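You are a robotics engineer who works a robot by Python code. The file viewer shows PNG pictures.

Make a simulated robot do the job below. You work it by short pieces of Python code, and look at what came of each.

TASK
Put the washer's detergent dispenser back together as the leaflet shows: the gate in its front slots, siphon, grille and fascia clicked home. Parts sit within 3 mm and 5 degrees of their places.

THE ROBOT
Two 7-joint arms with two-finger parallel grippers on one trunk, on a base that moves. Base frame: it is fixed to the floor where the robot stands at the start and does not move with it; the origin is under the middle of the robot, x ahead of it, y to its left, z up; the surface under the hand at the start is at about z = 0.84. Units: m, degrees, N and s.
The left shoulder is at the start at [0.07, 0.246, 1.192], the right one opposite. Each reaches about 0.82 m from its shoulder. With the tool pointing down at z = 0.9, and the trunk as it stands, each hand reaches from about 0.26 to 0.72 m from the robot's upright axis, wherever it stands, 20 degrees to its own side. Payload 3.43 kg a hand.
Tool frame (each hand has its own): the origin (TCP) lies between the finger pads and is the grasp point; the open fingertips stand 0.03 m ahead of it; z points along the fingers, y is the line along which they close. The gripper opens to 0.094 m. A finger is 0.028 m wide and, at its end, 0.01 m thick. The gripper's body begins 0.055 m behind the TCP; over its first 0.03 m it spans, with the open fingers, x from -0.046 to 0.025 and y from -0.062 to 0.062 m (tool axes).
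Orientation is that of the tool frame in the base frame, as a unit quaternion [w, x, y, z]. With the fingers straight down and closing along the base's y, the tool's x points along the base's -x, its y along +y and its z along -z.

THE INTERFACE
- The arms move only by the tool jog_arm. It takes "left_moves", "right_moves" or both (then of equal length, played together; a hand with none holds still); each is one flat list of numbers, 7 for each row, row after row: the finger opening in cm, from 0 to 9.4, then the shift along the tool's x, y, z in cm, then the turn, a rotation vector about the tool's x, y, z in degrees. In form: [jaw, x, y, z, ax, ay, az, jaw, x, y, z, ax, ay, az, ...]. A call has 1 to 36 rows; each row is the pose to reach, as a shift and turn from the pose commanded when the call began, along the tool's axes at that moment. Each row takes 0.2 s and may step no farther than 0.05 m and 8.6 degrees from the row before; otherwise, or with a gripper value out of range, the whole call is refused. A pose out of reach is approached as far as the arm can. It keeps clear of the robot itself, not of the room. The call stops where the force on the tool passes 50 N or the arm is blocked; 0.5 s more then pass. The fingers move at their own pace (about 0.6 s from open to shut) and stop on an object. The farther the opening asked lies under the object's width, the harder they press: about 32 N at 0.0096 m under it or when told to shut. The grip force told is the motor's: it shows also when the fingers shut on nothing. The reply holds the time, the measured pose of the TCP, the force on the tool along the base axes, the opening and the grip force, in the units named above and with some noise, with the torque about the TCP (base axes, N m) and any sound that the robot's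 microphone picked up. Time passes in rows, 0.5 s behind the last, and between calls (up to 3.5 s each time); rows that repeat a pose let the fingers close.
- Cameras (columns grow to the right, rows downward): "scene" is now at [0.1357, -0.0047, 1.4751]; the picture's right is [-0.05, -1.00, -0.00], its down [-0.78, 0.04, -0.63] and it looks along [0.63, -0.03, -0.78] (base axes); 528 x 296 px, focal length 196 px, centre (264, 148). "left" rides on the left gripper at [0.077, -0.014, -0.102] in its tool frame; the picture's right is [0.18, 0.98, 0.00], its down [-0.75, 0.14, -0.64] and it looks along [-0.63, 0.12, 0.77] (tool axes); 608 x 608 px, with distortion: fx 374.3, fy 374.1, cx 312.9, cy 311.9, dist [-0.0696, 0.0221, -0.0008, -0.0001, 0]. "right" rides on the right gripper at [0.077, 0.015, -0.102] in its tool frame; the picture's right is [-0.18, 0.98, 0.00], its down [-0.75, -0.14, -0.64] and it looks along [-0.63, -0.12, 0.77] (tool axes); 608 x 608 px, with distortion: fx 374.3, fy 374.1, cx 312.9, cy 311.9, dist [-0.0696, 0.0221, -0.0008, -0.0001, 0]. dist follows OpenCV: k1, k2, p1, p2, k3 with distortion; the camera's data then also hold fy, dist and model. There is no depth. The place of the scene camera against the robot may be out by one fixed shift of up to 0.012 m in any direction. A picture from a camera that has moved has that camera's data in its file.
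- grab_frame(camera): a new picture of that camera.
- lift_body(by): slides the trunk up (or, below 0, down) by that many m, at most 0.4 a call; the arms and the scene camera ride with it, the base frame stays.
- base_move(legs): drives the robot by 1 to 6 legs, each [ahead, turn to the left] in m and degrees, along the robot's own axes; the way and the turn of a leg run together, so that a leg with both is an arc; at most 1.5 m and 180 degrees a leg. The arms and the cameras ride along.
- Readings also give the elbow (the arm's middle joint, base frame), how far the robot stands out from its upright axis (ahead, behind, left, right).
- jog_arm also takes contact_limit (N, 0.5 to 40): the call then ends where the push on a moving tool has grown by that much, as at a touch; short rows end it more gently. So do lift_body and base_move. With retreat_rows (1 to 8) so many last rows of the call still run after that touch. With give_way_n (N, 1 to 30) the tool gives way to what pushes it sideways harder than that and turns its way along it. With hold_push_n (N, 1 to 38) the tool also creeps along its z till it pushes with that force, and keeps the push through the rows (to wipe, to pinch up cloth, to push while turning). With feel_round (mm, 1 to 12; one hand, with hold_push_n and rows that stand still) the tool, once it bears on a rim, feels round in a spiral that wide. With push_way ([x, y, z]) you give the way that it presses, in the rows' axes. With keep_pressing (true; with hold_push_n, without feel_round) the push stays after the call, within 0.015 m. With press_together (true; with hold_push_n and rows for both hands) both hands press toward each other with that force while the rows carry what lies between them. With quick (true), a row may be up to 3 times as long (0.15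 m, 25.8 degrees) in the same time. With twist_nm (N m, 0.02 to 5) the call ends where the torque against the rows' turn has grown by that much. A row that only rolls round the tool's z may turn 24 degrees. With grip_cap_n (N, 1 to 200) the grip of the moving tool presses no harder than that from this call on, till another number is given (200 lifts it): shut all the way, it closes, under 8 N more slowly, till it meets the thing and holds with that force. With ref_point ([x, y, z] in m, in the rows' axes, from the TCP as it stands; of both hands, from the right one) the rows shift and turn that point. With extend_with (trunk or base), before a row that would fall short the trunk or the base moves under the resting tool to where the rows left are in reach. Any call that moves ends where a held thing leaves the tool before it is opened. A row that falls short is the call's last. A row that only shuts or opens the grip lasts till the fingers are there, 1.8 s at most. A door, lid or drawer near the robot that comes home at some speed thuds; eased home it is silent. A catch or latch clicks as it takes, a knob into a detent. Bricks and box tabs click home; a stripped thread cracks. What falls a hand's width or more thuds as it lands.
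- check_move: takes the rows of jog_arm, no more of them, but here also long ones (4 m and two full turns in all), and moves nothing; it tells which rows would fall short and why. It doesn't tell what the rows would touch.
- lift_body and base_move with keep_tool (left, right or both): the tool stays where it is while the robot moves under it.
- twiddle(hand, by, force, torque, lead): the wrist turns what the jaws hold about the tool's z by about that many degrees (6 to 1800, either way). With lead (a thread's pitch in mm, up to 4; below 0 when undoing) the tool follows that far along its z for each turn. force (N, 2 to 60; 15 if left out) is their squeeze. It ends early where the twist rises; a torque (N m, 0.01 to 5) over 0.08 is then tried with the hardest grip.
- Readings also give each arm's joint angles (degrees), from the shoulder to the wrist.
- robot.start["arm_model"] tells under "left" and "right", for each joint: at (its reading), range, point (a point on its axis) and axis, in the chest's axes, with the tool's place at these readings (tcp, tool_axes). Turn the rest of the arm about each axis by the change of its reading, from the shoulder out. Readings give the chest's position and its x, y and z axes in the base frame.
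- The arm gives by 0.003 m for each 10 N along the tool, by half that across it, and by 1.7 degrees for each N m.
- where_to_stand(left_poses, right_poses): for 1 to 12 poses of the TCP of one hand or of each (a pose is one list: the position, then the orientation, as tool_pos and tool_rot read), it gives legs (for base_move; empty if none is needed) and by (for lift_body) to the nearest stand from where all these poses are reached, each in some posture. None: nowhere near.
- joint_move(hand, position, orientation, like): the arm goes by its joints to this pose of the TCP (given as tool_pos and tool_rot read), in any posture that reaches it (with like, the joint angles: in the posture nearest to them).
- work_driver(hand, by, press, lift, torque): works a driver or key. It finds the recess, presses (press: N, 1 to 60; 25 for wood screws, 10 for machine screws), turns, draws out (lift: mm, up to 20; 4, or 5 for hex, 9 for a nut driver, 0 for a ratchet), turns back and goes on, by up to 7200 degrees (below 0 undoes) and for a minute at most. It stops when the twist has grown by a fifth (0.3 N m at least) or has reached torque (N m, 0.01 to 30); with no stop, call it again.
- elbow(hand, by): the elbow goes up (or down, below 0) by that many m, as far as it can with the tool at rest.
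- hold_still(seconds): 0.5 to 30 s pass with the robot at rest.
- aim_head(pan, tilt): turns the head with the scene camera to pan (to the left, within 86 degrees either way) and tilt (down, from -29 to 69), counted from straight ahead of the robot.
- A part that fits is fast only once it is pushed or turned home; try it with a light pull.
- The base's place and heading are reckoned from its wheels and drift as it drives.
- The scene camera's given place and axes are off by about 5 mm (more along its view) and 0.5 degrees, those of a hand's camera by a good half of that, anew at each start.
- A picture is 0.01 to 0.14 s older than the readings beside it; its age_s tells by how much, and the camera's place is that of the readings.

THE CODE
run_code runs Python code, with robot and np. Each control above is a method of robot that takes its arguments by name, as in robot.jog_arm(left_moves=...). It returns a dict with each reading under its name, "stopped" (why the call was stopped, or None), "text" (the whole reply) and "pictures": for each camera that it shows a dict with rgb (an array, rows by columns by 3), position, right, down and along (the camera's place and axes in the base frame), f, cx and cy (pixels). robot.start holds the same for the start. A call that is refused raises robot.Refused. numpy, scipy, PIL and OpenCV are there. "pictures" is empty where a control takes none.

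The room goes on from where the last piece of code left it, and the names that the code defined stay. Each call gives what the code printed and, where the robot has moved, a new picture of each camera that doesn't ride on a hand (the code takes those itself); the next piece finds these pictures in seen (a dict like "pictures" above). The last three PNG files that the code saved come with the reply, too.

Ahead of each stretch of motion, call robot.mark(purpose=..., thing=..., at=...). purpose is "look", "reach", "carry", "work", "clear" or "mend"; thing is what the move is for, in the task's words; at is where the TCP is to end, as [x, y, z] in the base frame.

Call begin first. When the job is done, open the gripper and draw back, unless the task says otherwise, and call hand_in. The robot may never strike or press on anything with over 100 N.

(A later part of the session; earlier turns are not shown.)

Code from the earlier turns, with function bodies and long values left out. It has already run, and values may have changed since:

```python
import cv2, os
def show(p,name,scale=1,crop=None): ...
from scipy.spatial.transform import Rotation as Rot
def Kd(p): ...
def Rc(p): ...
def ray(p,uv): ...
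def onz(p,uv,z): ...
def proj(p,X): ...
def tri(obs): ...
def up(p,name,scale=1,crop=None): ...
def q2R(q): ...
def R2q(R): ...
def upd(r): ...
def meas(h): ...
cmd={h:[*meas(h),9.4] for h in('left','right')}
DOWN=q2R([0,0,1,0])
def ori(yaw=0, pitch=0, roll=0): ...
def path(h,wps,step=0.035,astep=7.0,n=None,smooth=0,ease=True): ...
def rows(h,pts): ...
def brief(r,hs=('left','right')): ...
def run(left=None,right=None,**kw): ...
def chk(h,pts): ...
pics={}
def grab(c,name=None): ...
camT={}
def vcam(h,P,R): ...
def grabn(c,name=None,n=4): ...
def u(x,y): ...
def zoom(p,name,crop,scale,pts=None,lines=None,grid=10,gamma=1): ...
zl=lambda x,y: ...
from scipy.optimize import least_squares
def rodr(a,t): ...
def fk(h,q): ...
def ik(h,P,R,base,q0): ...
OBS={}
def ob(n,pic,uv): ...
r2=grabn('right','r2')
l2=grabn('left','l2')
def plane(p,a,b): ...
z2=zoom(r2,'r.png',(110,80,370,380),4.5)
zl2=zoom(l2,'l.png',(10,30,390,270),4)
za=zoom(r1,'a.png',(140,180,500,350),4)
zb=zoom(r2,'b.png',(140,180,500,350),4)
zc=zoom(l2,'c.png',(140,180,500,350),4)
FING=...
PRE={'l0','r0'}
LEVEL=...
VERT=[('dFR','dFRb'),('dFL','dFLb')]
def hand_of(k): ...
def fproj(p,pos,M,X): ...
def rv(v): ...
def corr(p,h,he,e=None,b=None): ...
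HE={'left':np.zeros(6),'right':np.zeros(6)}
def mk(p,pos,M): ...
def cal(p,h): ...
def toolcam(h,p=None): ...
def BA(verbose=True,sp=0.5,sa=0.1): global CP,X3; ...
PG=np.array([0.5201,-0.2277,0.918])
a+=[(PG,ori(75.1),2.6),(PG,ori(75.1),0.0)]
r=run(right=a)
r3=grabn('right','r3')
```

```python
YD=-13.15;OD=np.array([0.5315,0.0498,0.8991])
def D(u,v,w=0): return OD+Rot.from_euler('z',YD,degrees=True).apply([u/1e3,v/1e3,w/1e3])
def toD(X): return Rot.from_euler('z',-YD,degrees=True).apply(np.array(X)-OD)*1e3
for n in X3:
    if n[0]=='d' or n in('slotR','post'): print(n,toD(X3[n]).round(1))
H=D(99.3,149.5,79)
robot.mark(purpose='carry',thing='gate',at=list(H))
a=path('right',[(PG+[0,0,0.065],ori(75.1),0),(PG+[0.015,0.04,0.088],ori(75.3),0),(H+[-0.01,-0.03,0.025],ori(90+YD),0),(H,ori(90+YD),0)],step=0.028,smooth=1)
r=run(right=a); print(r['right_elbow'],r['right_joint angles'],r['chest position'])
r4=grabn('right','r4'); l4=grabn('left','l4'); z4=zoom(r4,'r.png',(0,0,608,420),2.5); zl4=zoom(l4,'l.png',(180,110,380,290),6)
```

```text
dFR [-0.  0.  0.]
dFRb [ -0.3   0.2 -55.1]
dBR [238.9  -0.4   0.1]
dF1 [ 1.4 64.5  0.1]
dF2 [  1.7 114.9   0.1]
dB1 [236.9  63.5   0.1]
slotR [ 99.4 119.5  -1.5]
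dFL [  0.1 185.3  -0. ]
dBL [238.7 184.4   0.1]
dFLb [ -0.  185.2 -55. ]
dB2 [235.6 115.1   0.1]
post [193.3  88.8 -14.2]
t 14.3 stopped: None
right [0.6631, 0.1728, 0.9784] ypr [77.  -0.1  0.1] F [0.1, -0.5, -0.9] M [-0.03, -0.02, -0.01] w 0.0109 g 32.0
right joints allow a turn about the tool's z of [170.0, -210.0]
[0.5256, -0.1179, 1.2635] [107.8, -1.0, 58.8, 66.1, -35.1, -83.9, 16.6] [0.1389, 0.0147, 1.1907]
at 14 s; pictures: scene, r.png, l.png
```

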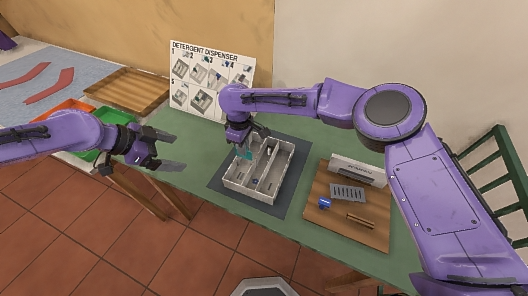

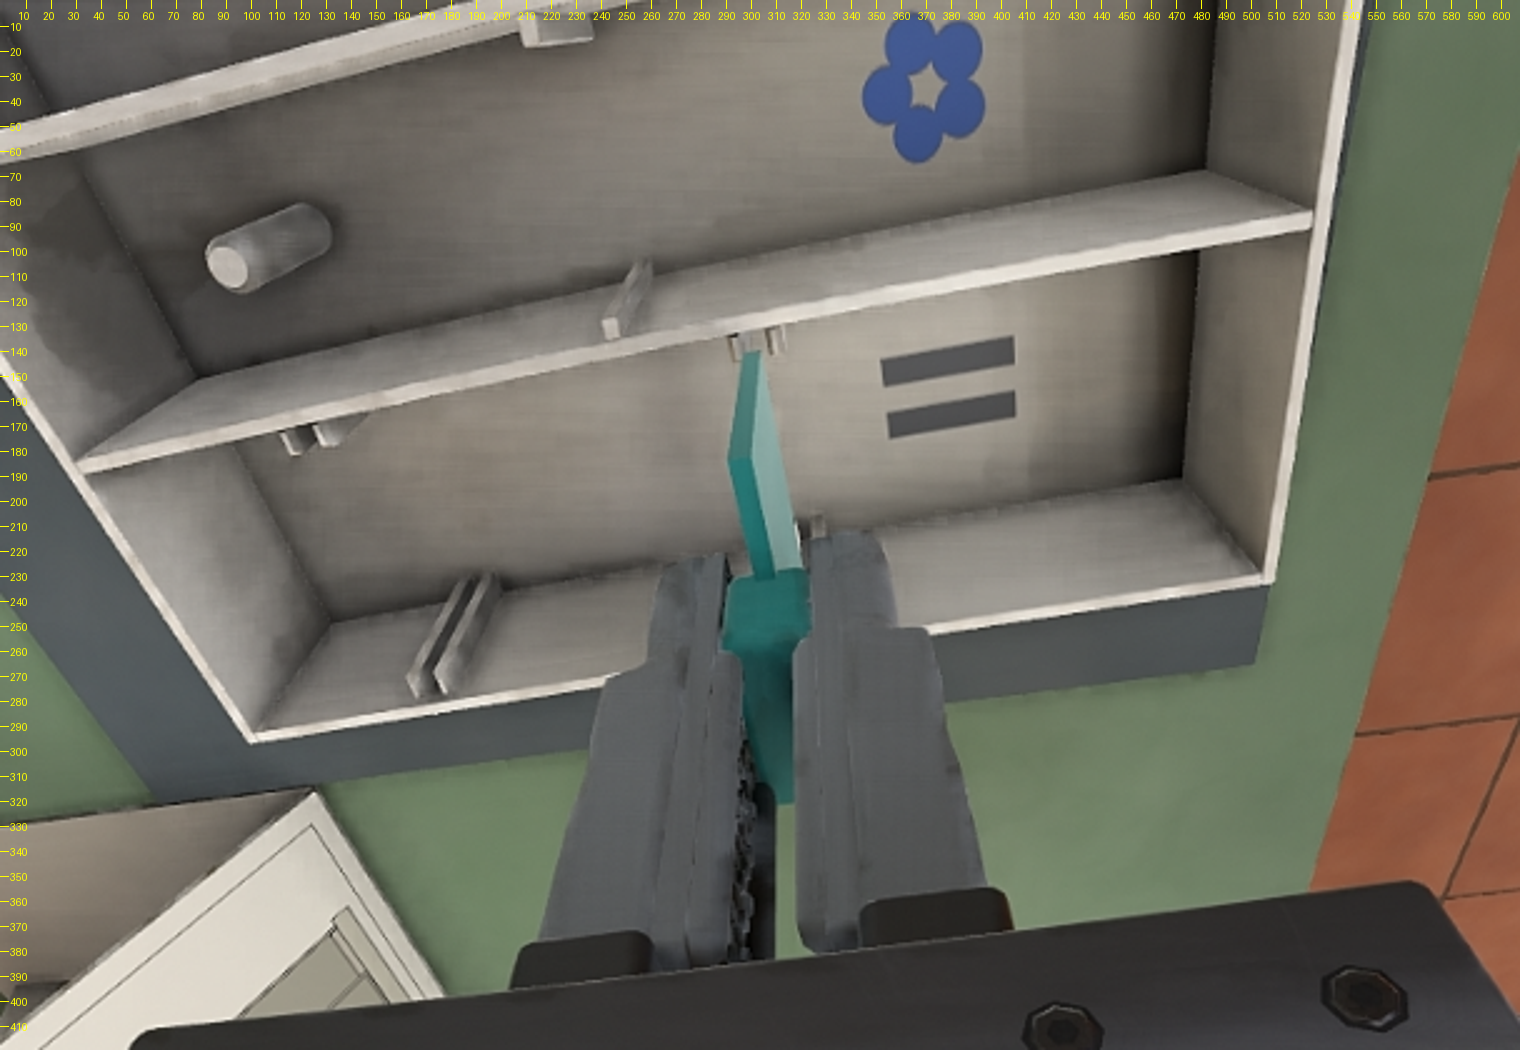

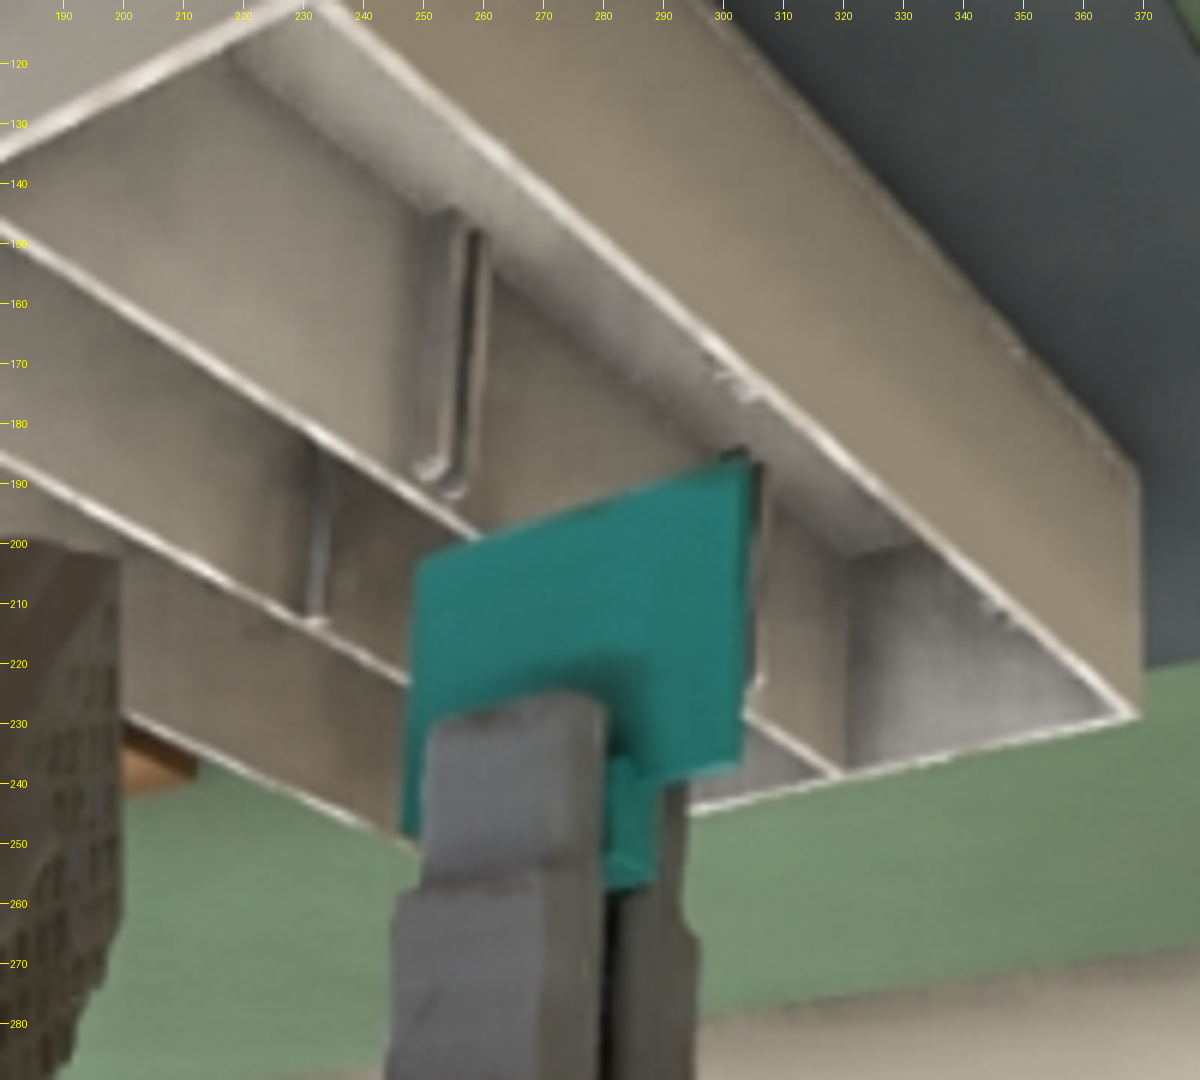

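```python
z4b=zoom(r4,'a.png',(230,100,350,200),10)
for n,a in dict(dFL=(1273,583),dBL=(247,744),dB2=(76,467),dF2=(1320,218),post=(227,267)).items(): ob(n,'r4',z4(*a))
# register l4 to l2 on the drawer
def shift(pa,pb,crop):
    x0,y0,x1,y1=crop
    A=cv2.cvtColor(pa['rgb'],cv2.COLOR_RGB2GRAY)[y0:y1,x0:x1].astype(np.float32);B=cv2.cvtColor(pb['rgb'],cv2.COLOR_RGB2GRAY)[y0:y1,x0:x1].astype(np.float32)
    W=np.eye(2,3,dtype=np.float32);cc,W=cv2.findTransformECC(A,B,W,cv2.MOTION_TRANSLATION,(3,100,1e-6),None,3);return W[:,2].round(2),round(cc,3)
print(shift(l2,l4,(200,35,280,130)),shift(l2,l4,(85,120,150,195)),shift(l2,l4,(330,180,380,240)),l4['position']-l2['position'])
def wire():
    L=[]
    for v in(0,2.5,62.7,65.2,113.7,116.2,182.5,185): L.append((D(0,v),D(238.8,v)))
    for u_ in(0,4,236.3,238.8): L.append((D(u_,0),D(u_,185)))
    return L
c4=cal(r4,'right');cl4=cal(l4,'left')
zoom(c4,'r.png',(0,0,608,420),2.5,lines=wire());zoom(cl4,'l.png',(80,30,390,270),5,lines=wire())
```

```text
(array([-0.41, -0.19], dtype=float32), 0.978) (array([-0.71, -0.08], dtype=float32), 0.994) (array([0.32, 0.12], dtype=float32), 0.941) [ 0.0002  0.     -0.0001]
at 14 s; pictures: a.png, r.png, l.png
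```

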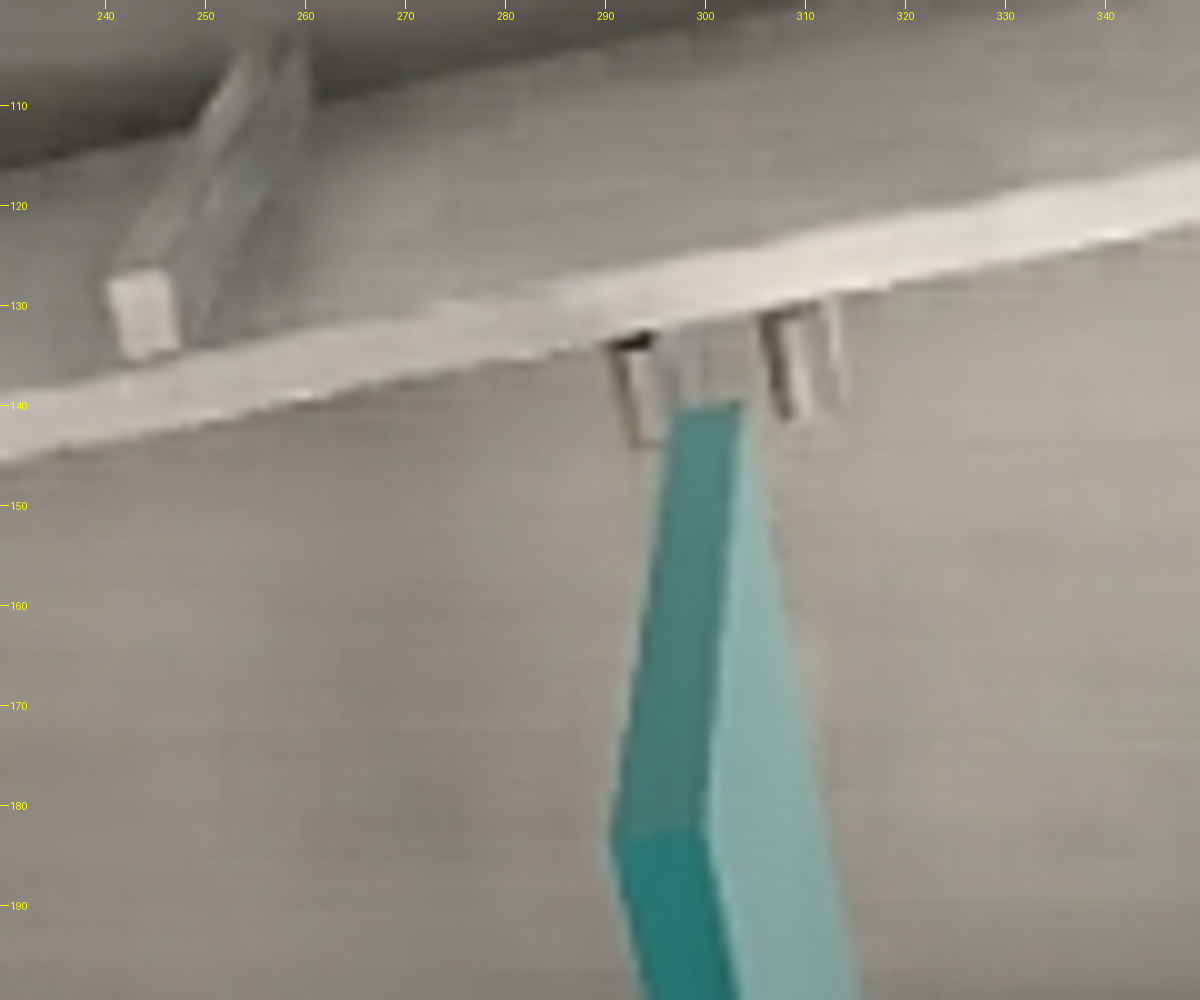

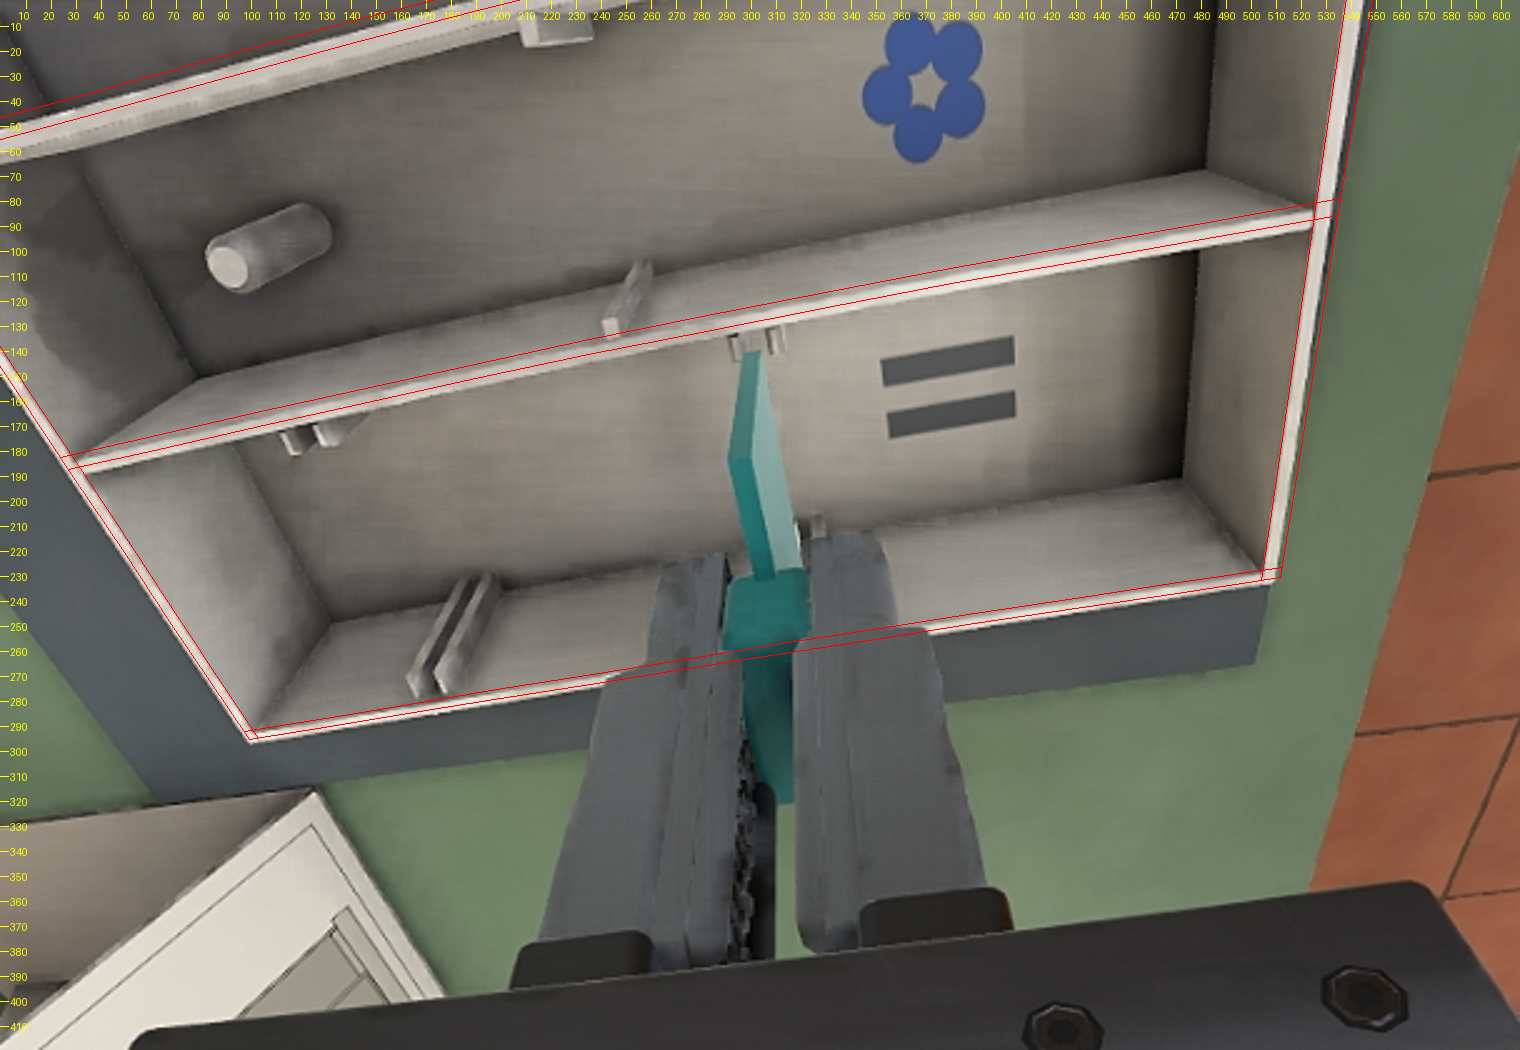

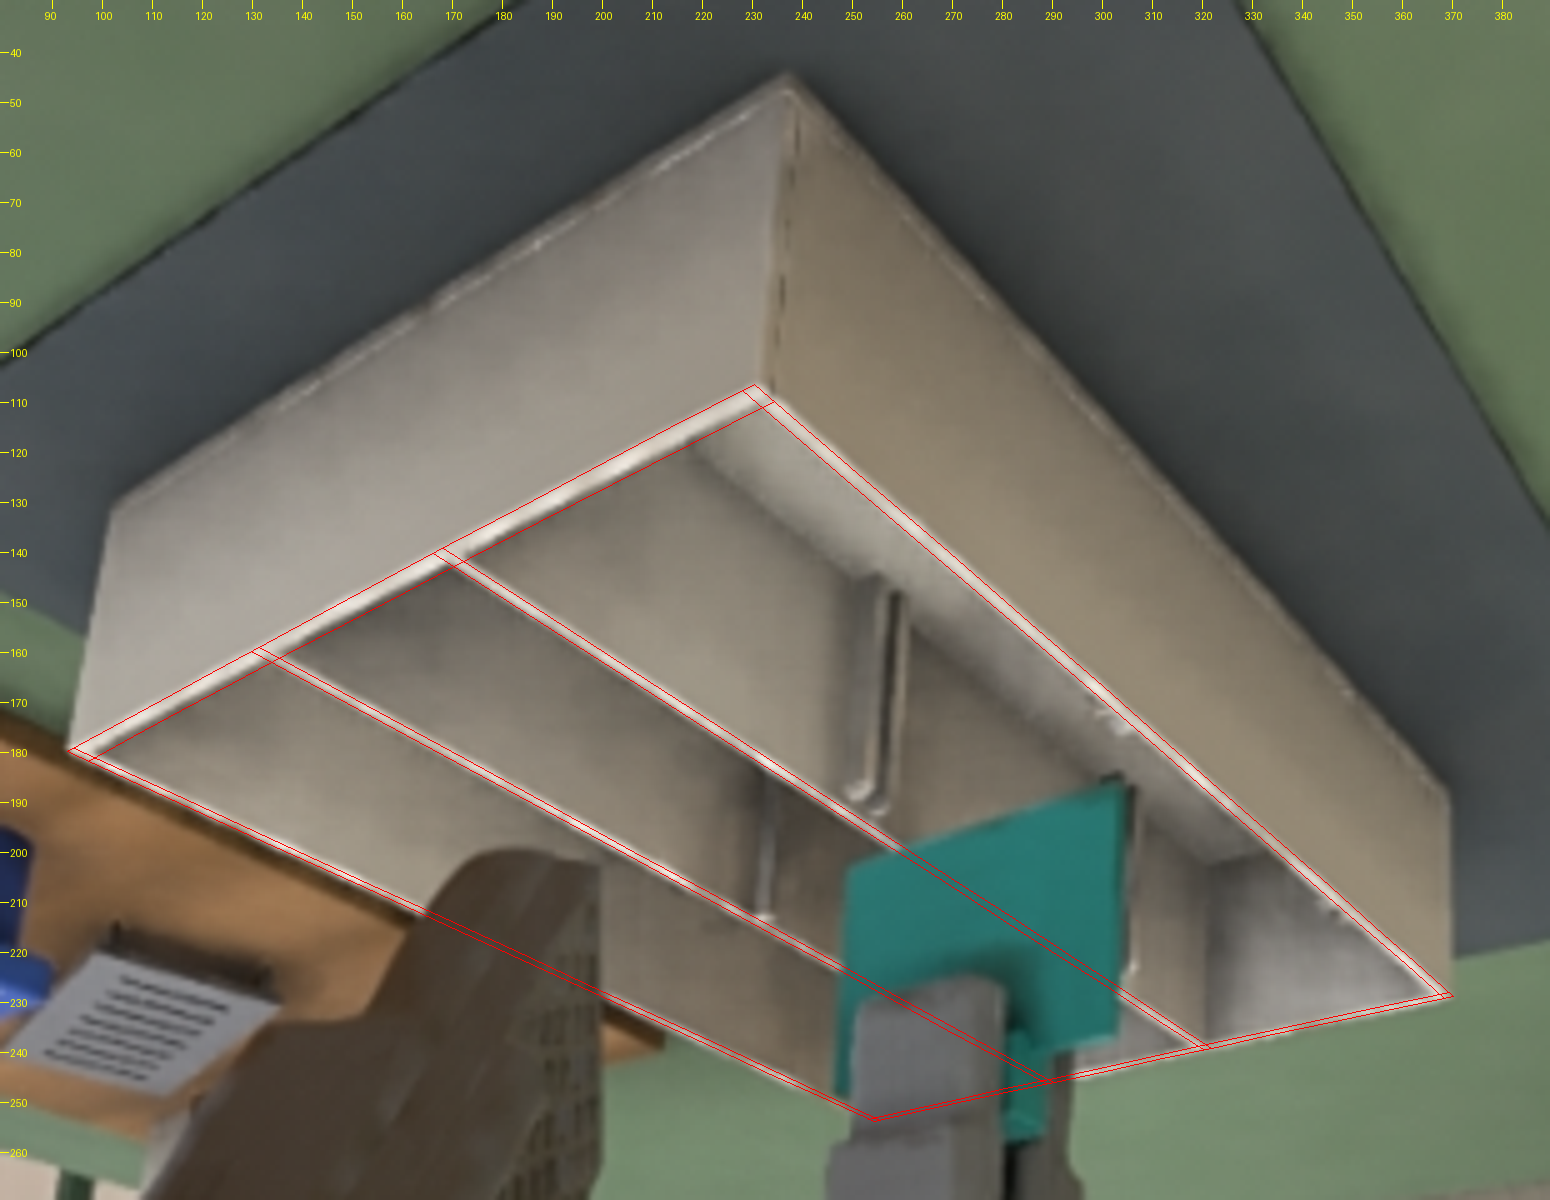

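```python
from scipy.ndimage import map_coordinates,gaussian_filter1d
BA()
for n in X3:
    if n[0]=='d' or n in('slotR','post'): print(n,toD(X3[n]).round(1))
G=dict(v0=1.25,v1=63.95,v2=114.95,v3=183.75,u0=2.0,u1=237.6)
TH=dict(v0=2.4,v1=2.4,v2=2.4,v3=2.4,u0=3.0,u1=2.4)
def lp(key,t,off=0,G_=None):
    g=(G_ or G)[key]+off
    return np.array([t,g,0]) if key[0]=='v' else np.array([g,t,0])
def ridges(c,search=5,thr=4,mask=None):
    g=c['rgb'].astype(float).mean(2);sat=c['rgb'].max(2).astype(float)-c['rgb'].min(2);out=[]
    for key in G:
        for t in np.arange(8,232 if key[0]=='v' else 180,5.):
            Xs=[D(*lp(key,t)),D(*lp(key,t+1)),D(*lp(key,t,TH[key]/2))]
            cc=(Xs[0]-c['position'])@Rc(c)
            if cc[2]<0.03 or max(abs(cc[:2]/cc[2]))>0.95: continue
            q=proj(c,Xs)
            if not(8<q[0,0]<600 and 8<q[0,1]<400): continue
            d=q[1]-q[0];d/=np.linalg.norm(d);nn=np.array([-d[1],d[0]]);hw=max(abs((q[2]-q[0])@nn),0.9)
            ss=np.arange(-search-8,search+8.01,0.1)
            prof=np.mean([map_coordinates(g,(q[0]+k*d+ss[:,None]*nn)[:,::-1].T,order=1,mode='nearest') for k in np.arange(-3,3.1,1)],0)
            gr=gaussian_filter1d(prof,6,order=1)*10
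            a=np.interp(ss-hw,ss,gr);b=-np.interp(ss+hw,ss,gr);sc=np.sqrt(np.clip(a,0,None)*np.clip(b,0,None))*(abs(ss)<search)
            i=sc.argmax();uv=q[0]+ss[i]*nn
            if sc[i]>thr and abs(ss[i])<search-0.2 and prof[i]>150 and (mask is None or mask(uv)): out.append((key,t,uv,nn))
    return out
def Dm(P): return OD+np.asarray(P)/1e3@Rot.from_euler('z',YD,degrees=True).as_matrix().T
def rres(c,e,R_,G_=None):
    pos=c['position']+e[:3]*1e-3;M=rv(np.radians(e[3:]))@Rc(c)
    X=Dm([lp(k,t,0,G_) for k,t,_,_ in R_])
    return ((fproj(c,pos,M,X)-np.array([x[2] for x in R_]))*np.array([x[3] for x in R_])).sum(1)
cs={'l0':CP['l0'],'l2':CP['l2'],'r1':CP['r1'],'r4':cal(r4,'right'),'l4':cal(l4,'left')}
RG={k:ridges(c) for k,c in cs.items()}
def f(x):
    G_=dict(zip(G,x[:6]));E=x[6:].reshape(-1,6)
    return np.concatenate([rres(cs[k],E[j],RG[k],G_)/0.5 for j,k in enumerate(cs)]+[(E/[.7,.7,.7,.15,.15,.15]).ravel()])
s_=least_squares(f,np.r_[list(G.values()),np.zeros(30)],loss='cauchy',f_scale=1.5)
G=dict(zip(G,s_.x[:6]));print(G)
for j,k in enumerate(cs):
    e=s_.x[6:].reshape(-1,6)[j];print(k,len(RG[k]),e.round(2),np.median(abs(rres(cs[k],e,RG[k]))).round(2))
def reg(p,h,mask=None,search=5):
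    c=cal(p,h);R_=ridges(c,search=search,mask=mask)
    s_=least_squares(lambda e:np.r_[rres(c,e,R_)/0.5,e/[1,1,1,.2,.2,.2]],np.zeros(6),loss='soft_l1',f_scale=1.)
    s_=least_squares(lambda e:np.r_[rres(c,e,R_)/0.5,e/[1,1,1,.2,.2,.2]],s_.x,loss='cauchy',f_scale=1.5);e=s_.x
    print('reg',h,len(R_),e.round(2),np.median(abs(rres(c,e,R_))).round(2))
    return mk(c,c['position']+e[:3]*1e-3,rv(np.radians(e[3:]))@Rc(c))
def toolpose(c,h):
    tc=toolcam(h);T=Rc(c)@Rc(tc).T;return c['position']-T@tc['position'],Rot.from_matrix(T)
def ypr(R): return ((R*DOWN.inv()).as_euler('ZYX',degrees=True)*[1,-1,1]).round(2)
c4=reg(r4,'right');cl4=reg(l4,'left')
P,R=toolpose(c4,'right');print('tcp',toD(P),ypr(R))
for n,a,b in[('botR front',(744,400),(415,559)),('topR front',(706,830),(401,834))]:
    X,e=tri([(c4,z4b(*a)),(cl4,zl4(*b))]);print(n,toD(X),e)
    if n[0]=='b':zb_=X[2]
print('botR back',toD(onz(c4,z4b(671,411),zb_)),'botL front',toD(onz(cl4,zl4(741,457),zb_)))
print('slot',toD(onz(c4,z4b(630,450),OD[2]-0.001)),toD(onz(c4,z4b(852,405),OD[2]-0.001)),'rib',toD(onz(c4,z4b(107,281),OD[2])),toD(onz(c4,z4b(165,269),OD[2])))
print('post',toD(tri([(c4,z4(227,267)),(CP['l0'],OBS['post']['l0']),(CP['l2'],OBS['post']['l2'])])[0]))
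```

```text
l0 rms 0.35 worst post 0.8 [-0.16  0.26  0.27  0.04 -0.05 -0.02]
l2 rms 0.37 worst grNR 1.3 [ 0.13  0.12  0.15 -0.01  0.03  0.03]
r0 rms 0.2 worst gplFL 0.4 [ 0.17 -0.24 -0.09 -0.01 -0.02 -0.07]
r1 rms 0.25 worst gtabNR 0.7 [ 0.43  0.45 -0.35  0.03 -0.06  0.02]
r2 rms 0.19 worst grNL 0.4 [-0.03 -0.29  0.06 -0.03  0.01 -0.01]
r4 rms 0.18 worst post 0.4 [-0.59 -0.28 -0.05 -0.03  0.09 -0.01]
{'left': array([ 1.926 , -1.461 , -0.9288,  0.2778, -0.3149,  0.1312]), 'right': array([-2.6375, -0.9807,  5.0928,  0.1211, -0.2902,  0.0945])} [ 0.9741  1.9823 -0.436 ] [ 0.2498  0.7637 -0.1771] sd [0.57 0.43 0.97 0.13 0.13 0.11 0.55 0.38 0.96 0.12 0.13 0.09]
dFR [ 0.3  0.4 -0. ]
dFRb [  0.1   0.6 -55.2]
dBR [239.6  -0.1   0.1]
dF1 [ 1.7 64.9  0.1]
dF2 [  2.  115.5   0. ]
dB1 [237.6  63.9   0.1]
slotR [ 99.9 119.9  -1.4]
dFL [  0.5 185.7  -0.1]
dBL [239.3 185.    0.1]
dFLb [  0.3 185.7 -55.1]
dB2 [236.1 115.2   0. ]
post [194.2  89.8 -13.7]
{'v0': np.float64(1.8918163268251964), 'v1': np.float64(64.69066185222434), 'v2': np.float64(115.58217390906354), 'v3': np.float64(184.34956051933807), 'u0': np.float64(1.839974416149349), 'u1': np.float64(237.97769996732103)}
l0 207 [ 0.46 -0.21  0.34  0.    0.02  0.19] 0.06
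l2 239 [-0.38  0.13  0.67  0.03  0.09  0.15] 0.05
r1 152 [ 0.57  0.47 -0.88 -0.02 -0.04  0.13] 0.05
r4 123 [-0.48 -0.3   0.15 -0.03  0.01  0.03] 0.07
l4 181 [-0.09 -0.04  0.55  0.02  0.11  0.19] 0.06
reg right 124 [-0.52 -0.28  0.14 -0.04  0.    0.03] 0.07
reg left 180 [-0.09  0.03  0.73  0.03  0.12  0.18] 0.06
tcp [100.2675 148.6444  79.6837] [77.16 -0.02  0.14]
botR front [ 98.0229 117.1418  12.2394] [array([ 0.4, -0.6]), array([0.3, 0.1])]
topR front [ 98.6181 117.298   60.5558] [array([-0.1,  0.1]), array([-0.1, -0. ])]
botR back [101.328  117.2091  12.2394] botL front [ 97.8234 182.149   12.2394]
slot [104.695  122.0005  -1.    ] [ 94.4097 121.904   -1.    ] rib [125.7518 110.3131   0.    ] [123.0877 110.3218   0.    ]
post [194.2202  89.5365 -13.9809]
at 14 s; pictures: none, as the robot has not moved
```

```python
def dD(u,v,w): return Rot.from_euler('z',YD,degrees=True).apply([u/1e3,v/1e3,w/1e3])
P0=cmd['right'][0].copy();Rg=ori(90+YD-0.1)
T=P0+dD(-0.4,0.3,-66.5)
robot.mark(purpose='carry',thing='gate',at=list(T))
a=path('right',[(P0+dD(0,0.3,-8),Rg,0),(P0+dD(-0.3,0.3,-60),Rg,0)],step=0.005,ease=False)
a+=[(P0+dD(-0.4,0.3,-w),Rg,0) for w in(62.5,64,65.3,66.5)]
r=run(right=a,contact_limit=6); print(toD(r['right_tool_pos']))
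r5=grabn('right','r5'); l5=grabn('left','l5'); z5=zoom(r5,'r.png',(0,0,608,420),2); zl5=zoom(l5,'l.png',(180,110,380,290),5)
```

```text
t 17.9 stopped: None
right [0.6631, 0.1733, 0.9158] ypr [77.  -0.2 -0. ] F [0.4, 0.2, 5.4] M [-0.04, 0.02, 0.02] w 0.0109 g 32.2
right joints allow a turn about the tool's z of [180.0, -200.0]
[100.0528 150.2007  16.7   ]
at 18 s; pictures: scene, r.png, l.png
```

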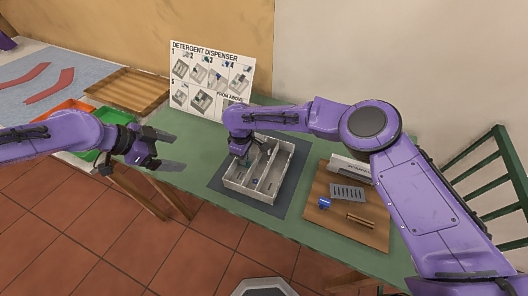

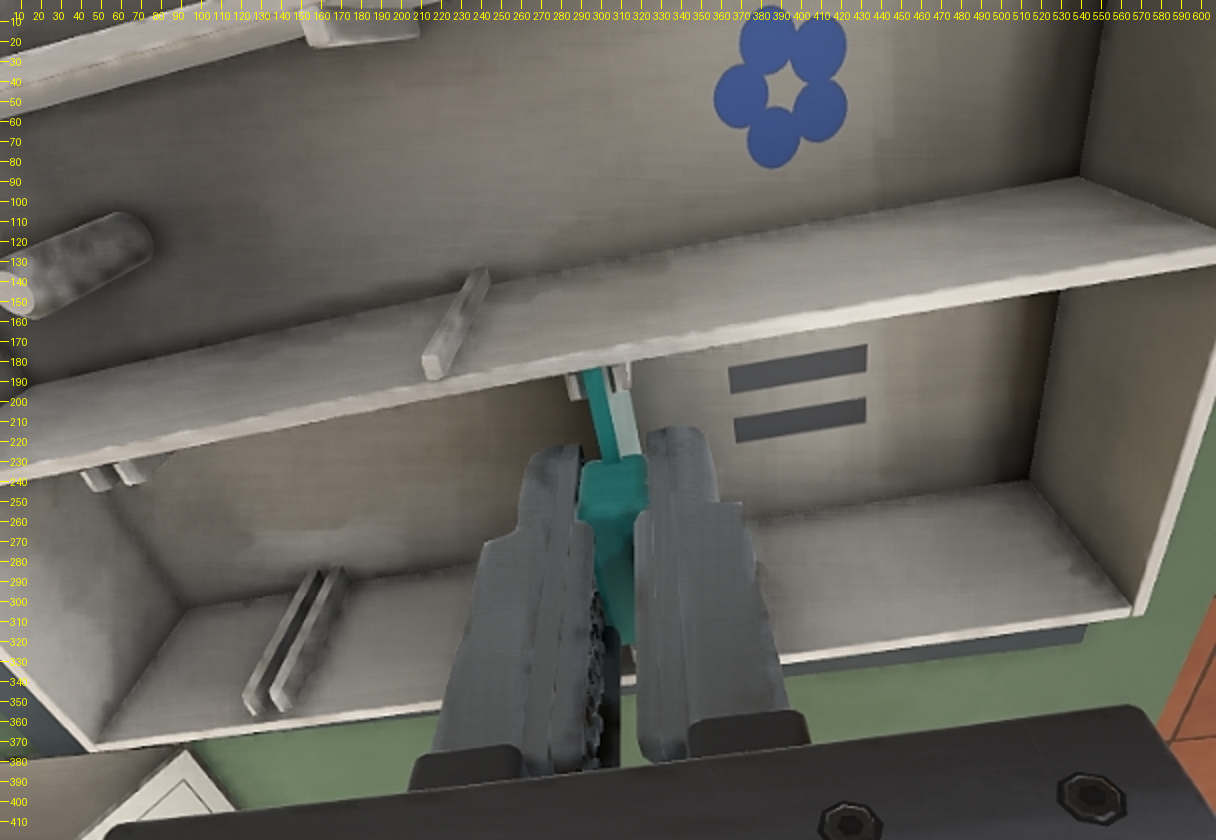

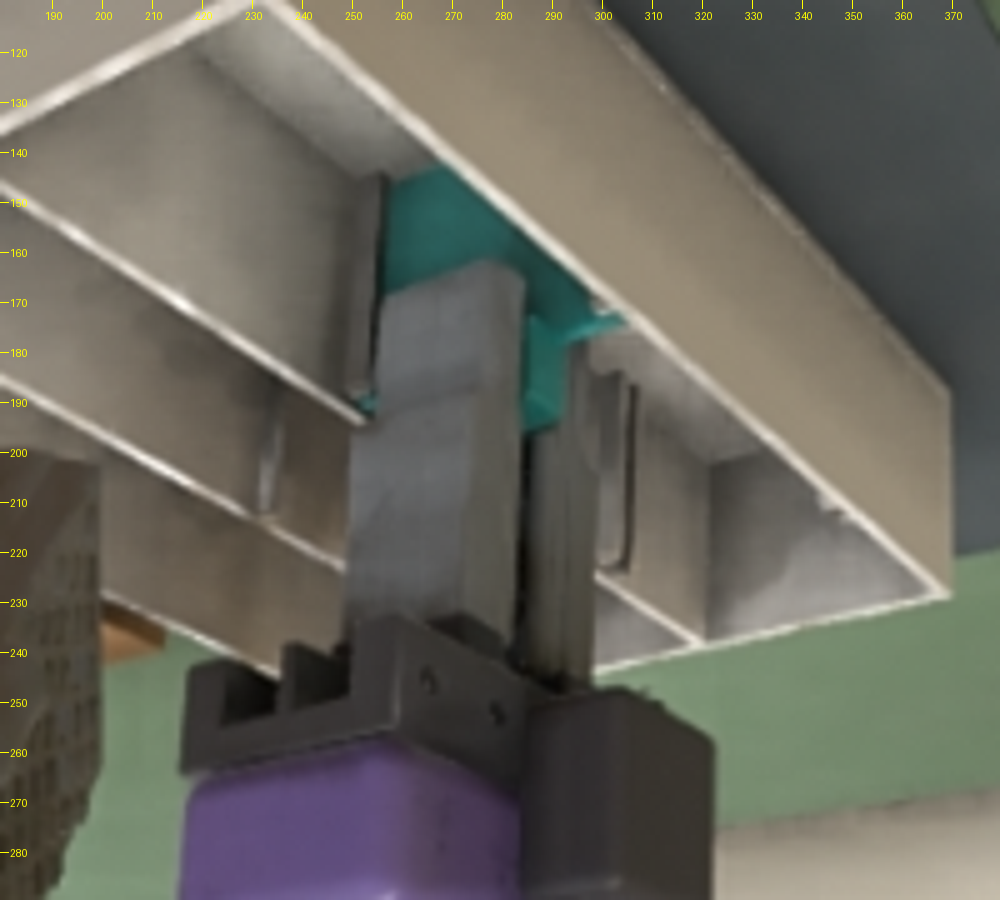

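```python
c5=reg(r5,'right');cl0=CP['l0']
P,R=toolpose(c5,'right');print('tcp',toD(P),ypr(R))
X,e=tri([(c4,z4(925,88)),(c5,z5(782,84)),(cl0,zl(529,483))]);print(toD(X),e)
X,e=tri([(c4,z4(1015,336)),(c5,z5(867,344)),(cl0,zl(742,508))]);print(toD(X),e)
print(toD(onz(c4,z4(303,231),X[2])),toD(onz(c5,z5(120,241),X[2])))
for n in('sipR','sipL','grNR','grNL','grFL','grFR','faTNR','faTFR','faBR','faBL','boardFL'):print(n,X3[n])
for n,a in dict(a=(931,1138),b=(1084,1122),c=(1104,1268),d=(965,1287)).items(): print(onz(CP['r2'],z2(*a),0.897))
```

```text
reg right 42 [-0.51 -2.19  0.51 -0.06 -0.03  0.04] 0.05
tcp [100.1976 149.0915  16.9003] [77.08 -0.16 -0.01]
[ 60.2259  89.697  -52.4036] [array([ 0.2, -1.2]), array([-0.2,  0.5]), array([0.3, 0.2])]
[ 44.5943 141.0187 -51.0363] [array([-0.1, -0.2]), array([ 0.3, -0.1]), array([0.1, 0.1])]
[195.7439  90.1033 -51.0363] [196.2571  90.162  -51.0363]
sipR [ 0.5451 -0.1248  0.8973]
sipL [ 0.5521 -0.0978  0.8972]
grNR [ 0.582  -0.253   0.8625]
grNL [ 0.5822 -0.1397  0.8626]
grFL [ 0.636  -0.1395  0.8625]
grFR [ 0.6357 -0.2532  0.8628]
faTNR [ 0.6483 -0.3222  0.935 ]
faTFR [ 0.6652 -0.3274  0.9344]
faBR [ 0.6497 -0.3226  0.8509]
faBL [ 0.6998 -0.1311  0.8517]
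boardFL [ 0.7531 -0.1138  0.8492]
[ 0.5551 -0.1318  0.897 ]
[ 0.5323 -0.1251  0.897 ]
[ 0.541  -0.0928  0.897 ]
[ 0.564  -0.0981  0.897 ]
at 18 s; pictures: none, as the robot has not moved
```

```python
P0=cmd['right'][0].copy();Rg=cmd['right'][1]
robot.mark(purpose='clear',thing='gate',at=list(P0+[0,0,0.05]))
a=[(P0+[0,0,0.002],Rg,3.0)]*3+[(P0+[0,0,z],Rg,j) for z,j in((0.012,3.4),(0.032,3.8),(0.05,4.2))]
r=run(right=a)
PS_=np.array([0.5484,-0.1115,0.906]);Rs=ori(75.3)
robot.mark(purpose='reach',thing='siphon',at=list(PS_))
a=path('right',[(PS_+[0.004,0.012,0.058],Rs,4.6),(PS_+[0,0,0.035],Rs,4.6),(PS_,Rs,4.6)],step=0.026,smooth=1)
r=run(right=a);print(r['right_elbow'])
r6=grabn('right','r6'); l6=grabn('left','l6'); z6=zoom(r6,'r.png',(180,150,460,400),4); zl6=zoom(l6,'l.png',(180,110,380,290),5)
```

```text
t 19.6 stopped: None
right [0.6639, 0.175, 0.9625] ypr [76.5 -0.   0. ] F [-0.2, -0.1, -0.2] M [-0.02, 0.02, -0.02] w 0.0419 g 0.0
right joints allow a turn about the tool's z of [170.0, -200.0]
t 23.0 stopped: None
right [0.5493, -0.1136, 0.9063] ypr [75.6 -0.4 -0.1] F [-0.9, 0.4, -0.1] M [-0.01, -0.05, 0.04] w 0.0452 g 0.1
right joints allow a turn about the tool's z of [260.0, -200.0]
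[0.4774, -0.3789, 1.2839]
at 23 s; pictures: scene, r.png, l.png
```

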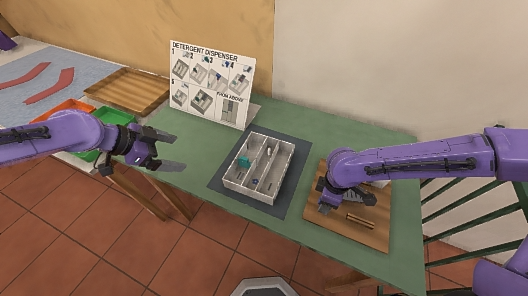

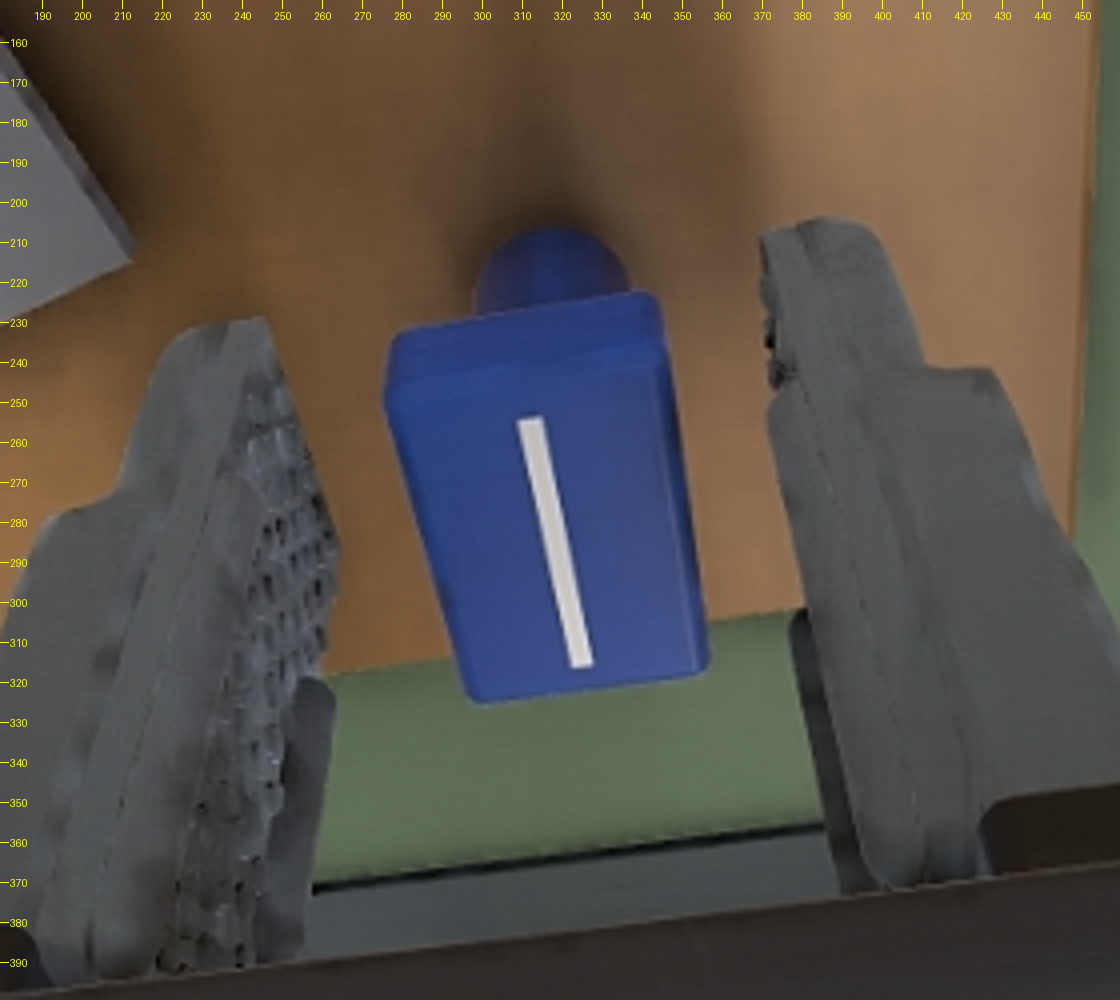

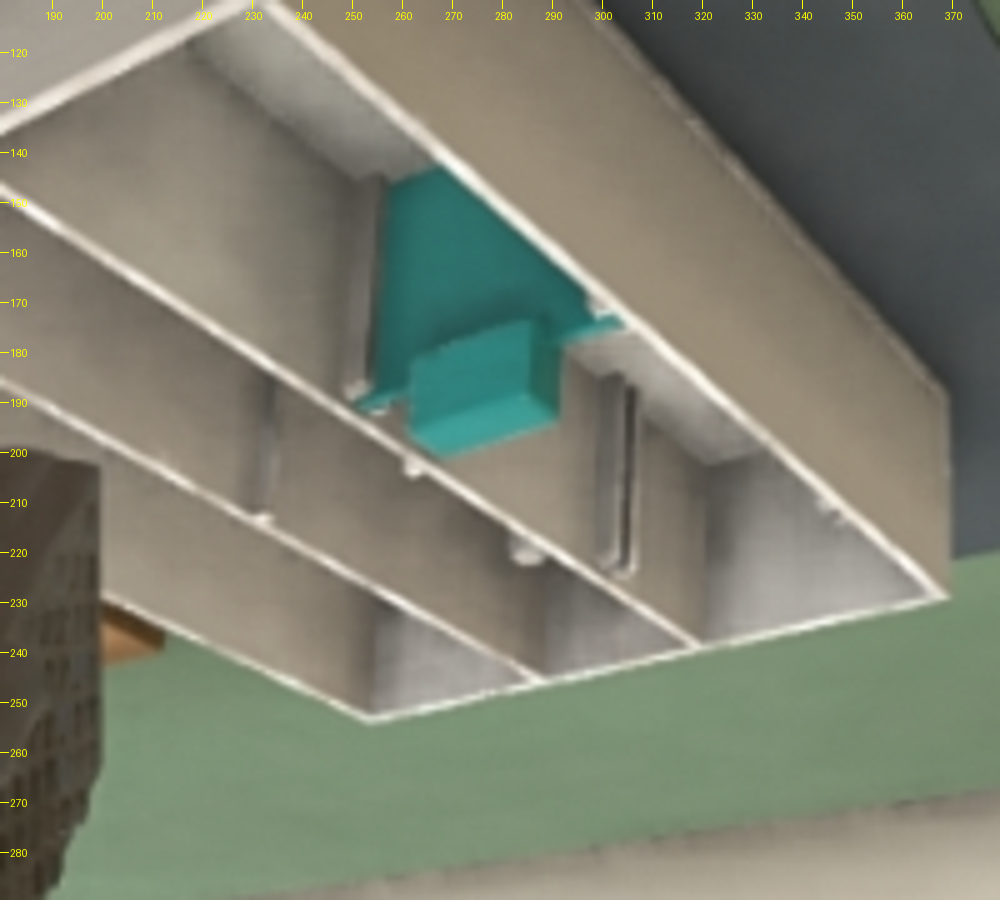

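```python
c6=cal(r6,'right');P,R=toolpose(c6,'right');print(P,ypr(R),cmd['right'][0])
A=onz(c6,z6(529,418),0.8972);B=onz(c6,z6(583,667),0.8972);print(A,B,np.linalg.norm(A-B),np.degrees(np.arctan2(*(B-A)[1::-1])),R.inv().apply((A+B)/2-P))
print(onz(c6,z6(133,262),0.8626))
```

```text
[ 0.5503 -0.1141  0.9051] [75.61 -0.27 -0.09] [ 0.5484 -0.1115  0.906 ]
[ 0.5456 -0.1249  0.8972] [ 0.5525 -0.0987  0.8972] 0.027079416135027866 75.38708619973548 [-0.002   0.0018  0.0079]
[ 0.5831 -0.1396  0.8626]
at 23 s; pictures: none, as the robot has not moved
```

```python
P1=cmd['right'][0]+[-0.0012,0.0022,0.0005];Rs=ori(75.1,0.2)
robot.mark(purpose='reach',thing='siphon',at=[0.549,-0.1118,0.906])
r=run(right=[(P1,Rs,3.6),(P1,Rs,3.0),(P1,Rs,0)])
r7=grabn('right','r7'); z7=zoom(r7,'r.png',(230,180,400,350),6)
c7=cal(r7,'right');P,R=toolpose(c7,'right');print(P,ypr(R),cmd['right'][0])
l7=grabn('left','l7'); zl7=zoom(l7,'l.png',(40,170,150,270),9)
```

```text
t 24.1 stopped: None
right [0.548, -0.1118, 0.9067] ypr [75.   0.1  0.2] F [0.7, -0.2, -0.5] M [-0.01, 0.01, 0.01] w 0.0227 g 31.9
left_mean force [0.07, 0.26, 0.07]
right_mean force [-0.05, -0.05, 0.06]
right joints allow a turn about the tool's z of [260.0, -200.0]
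[ 0.5495 -0.1112  0.9055] [75.09  0.1   0.09] [ 0.5472 -0.1093  0.9065]
at 24 s; pictures: scene, r.png, l.png
```

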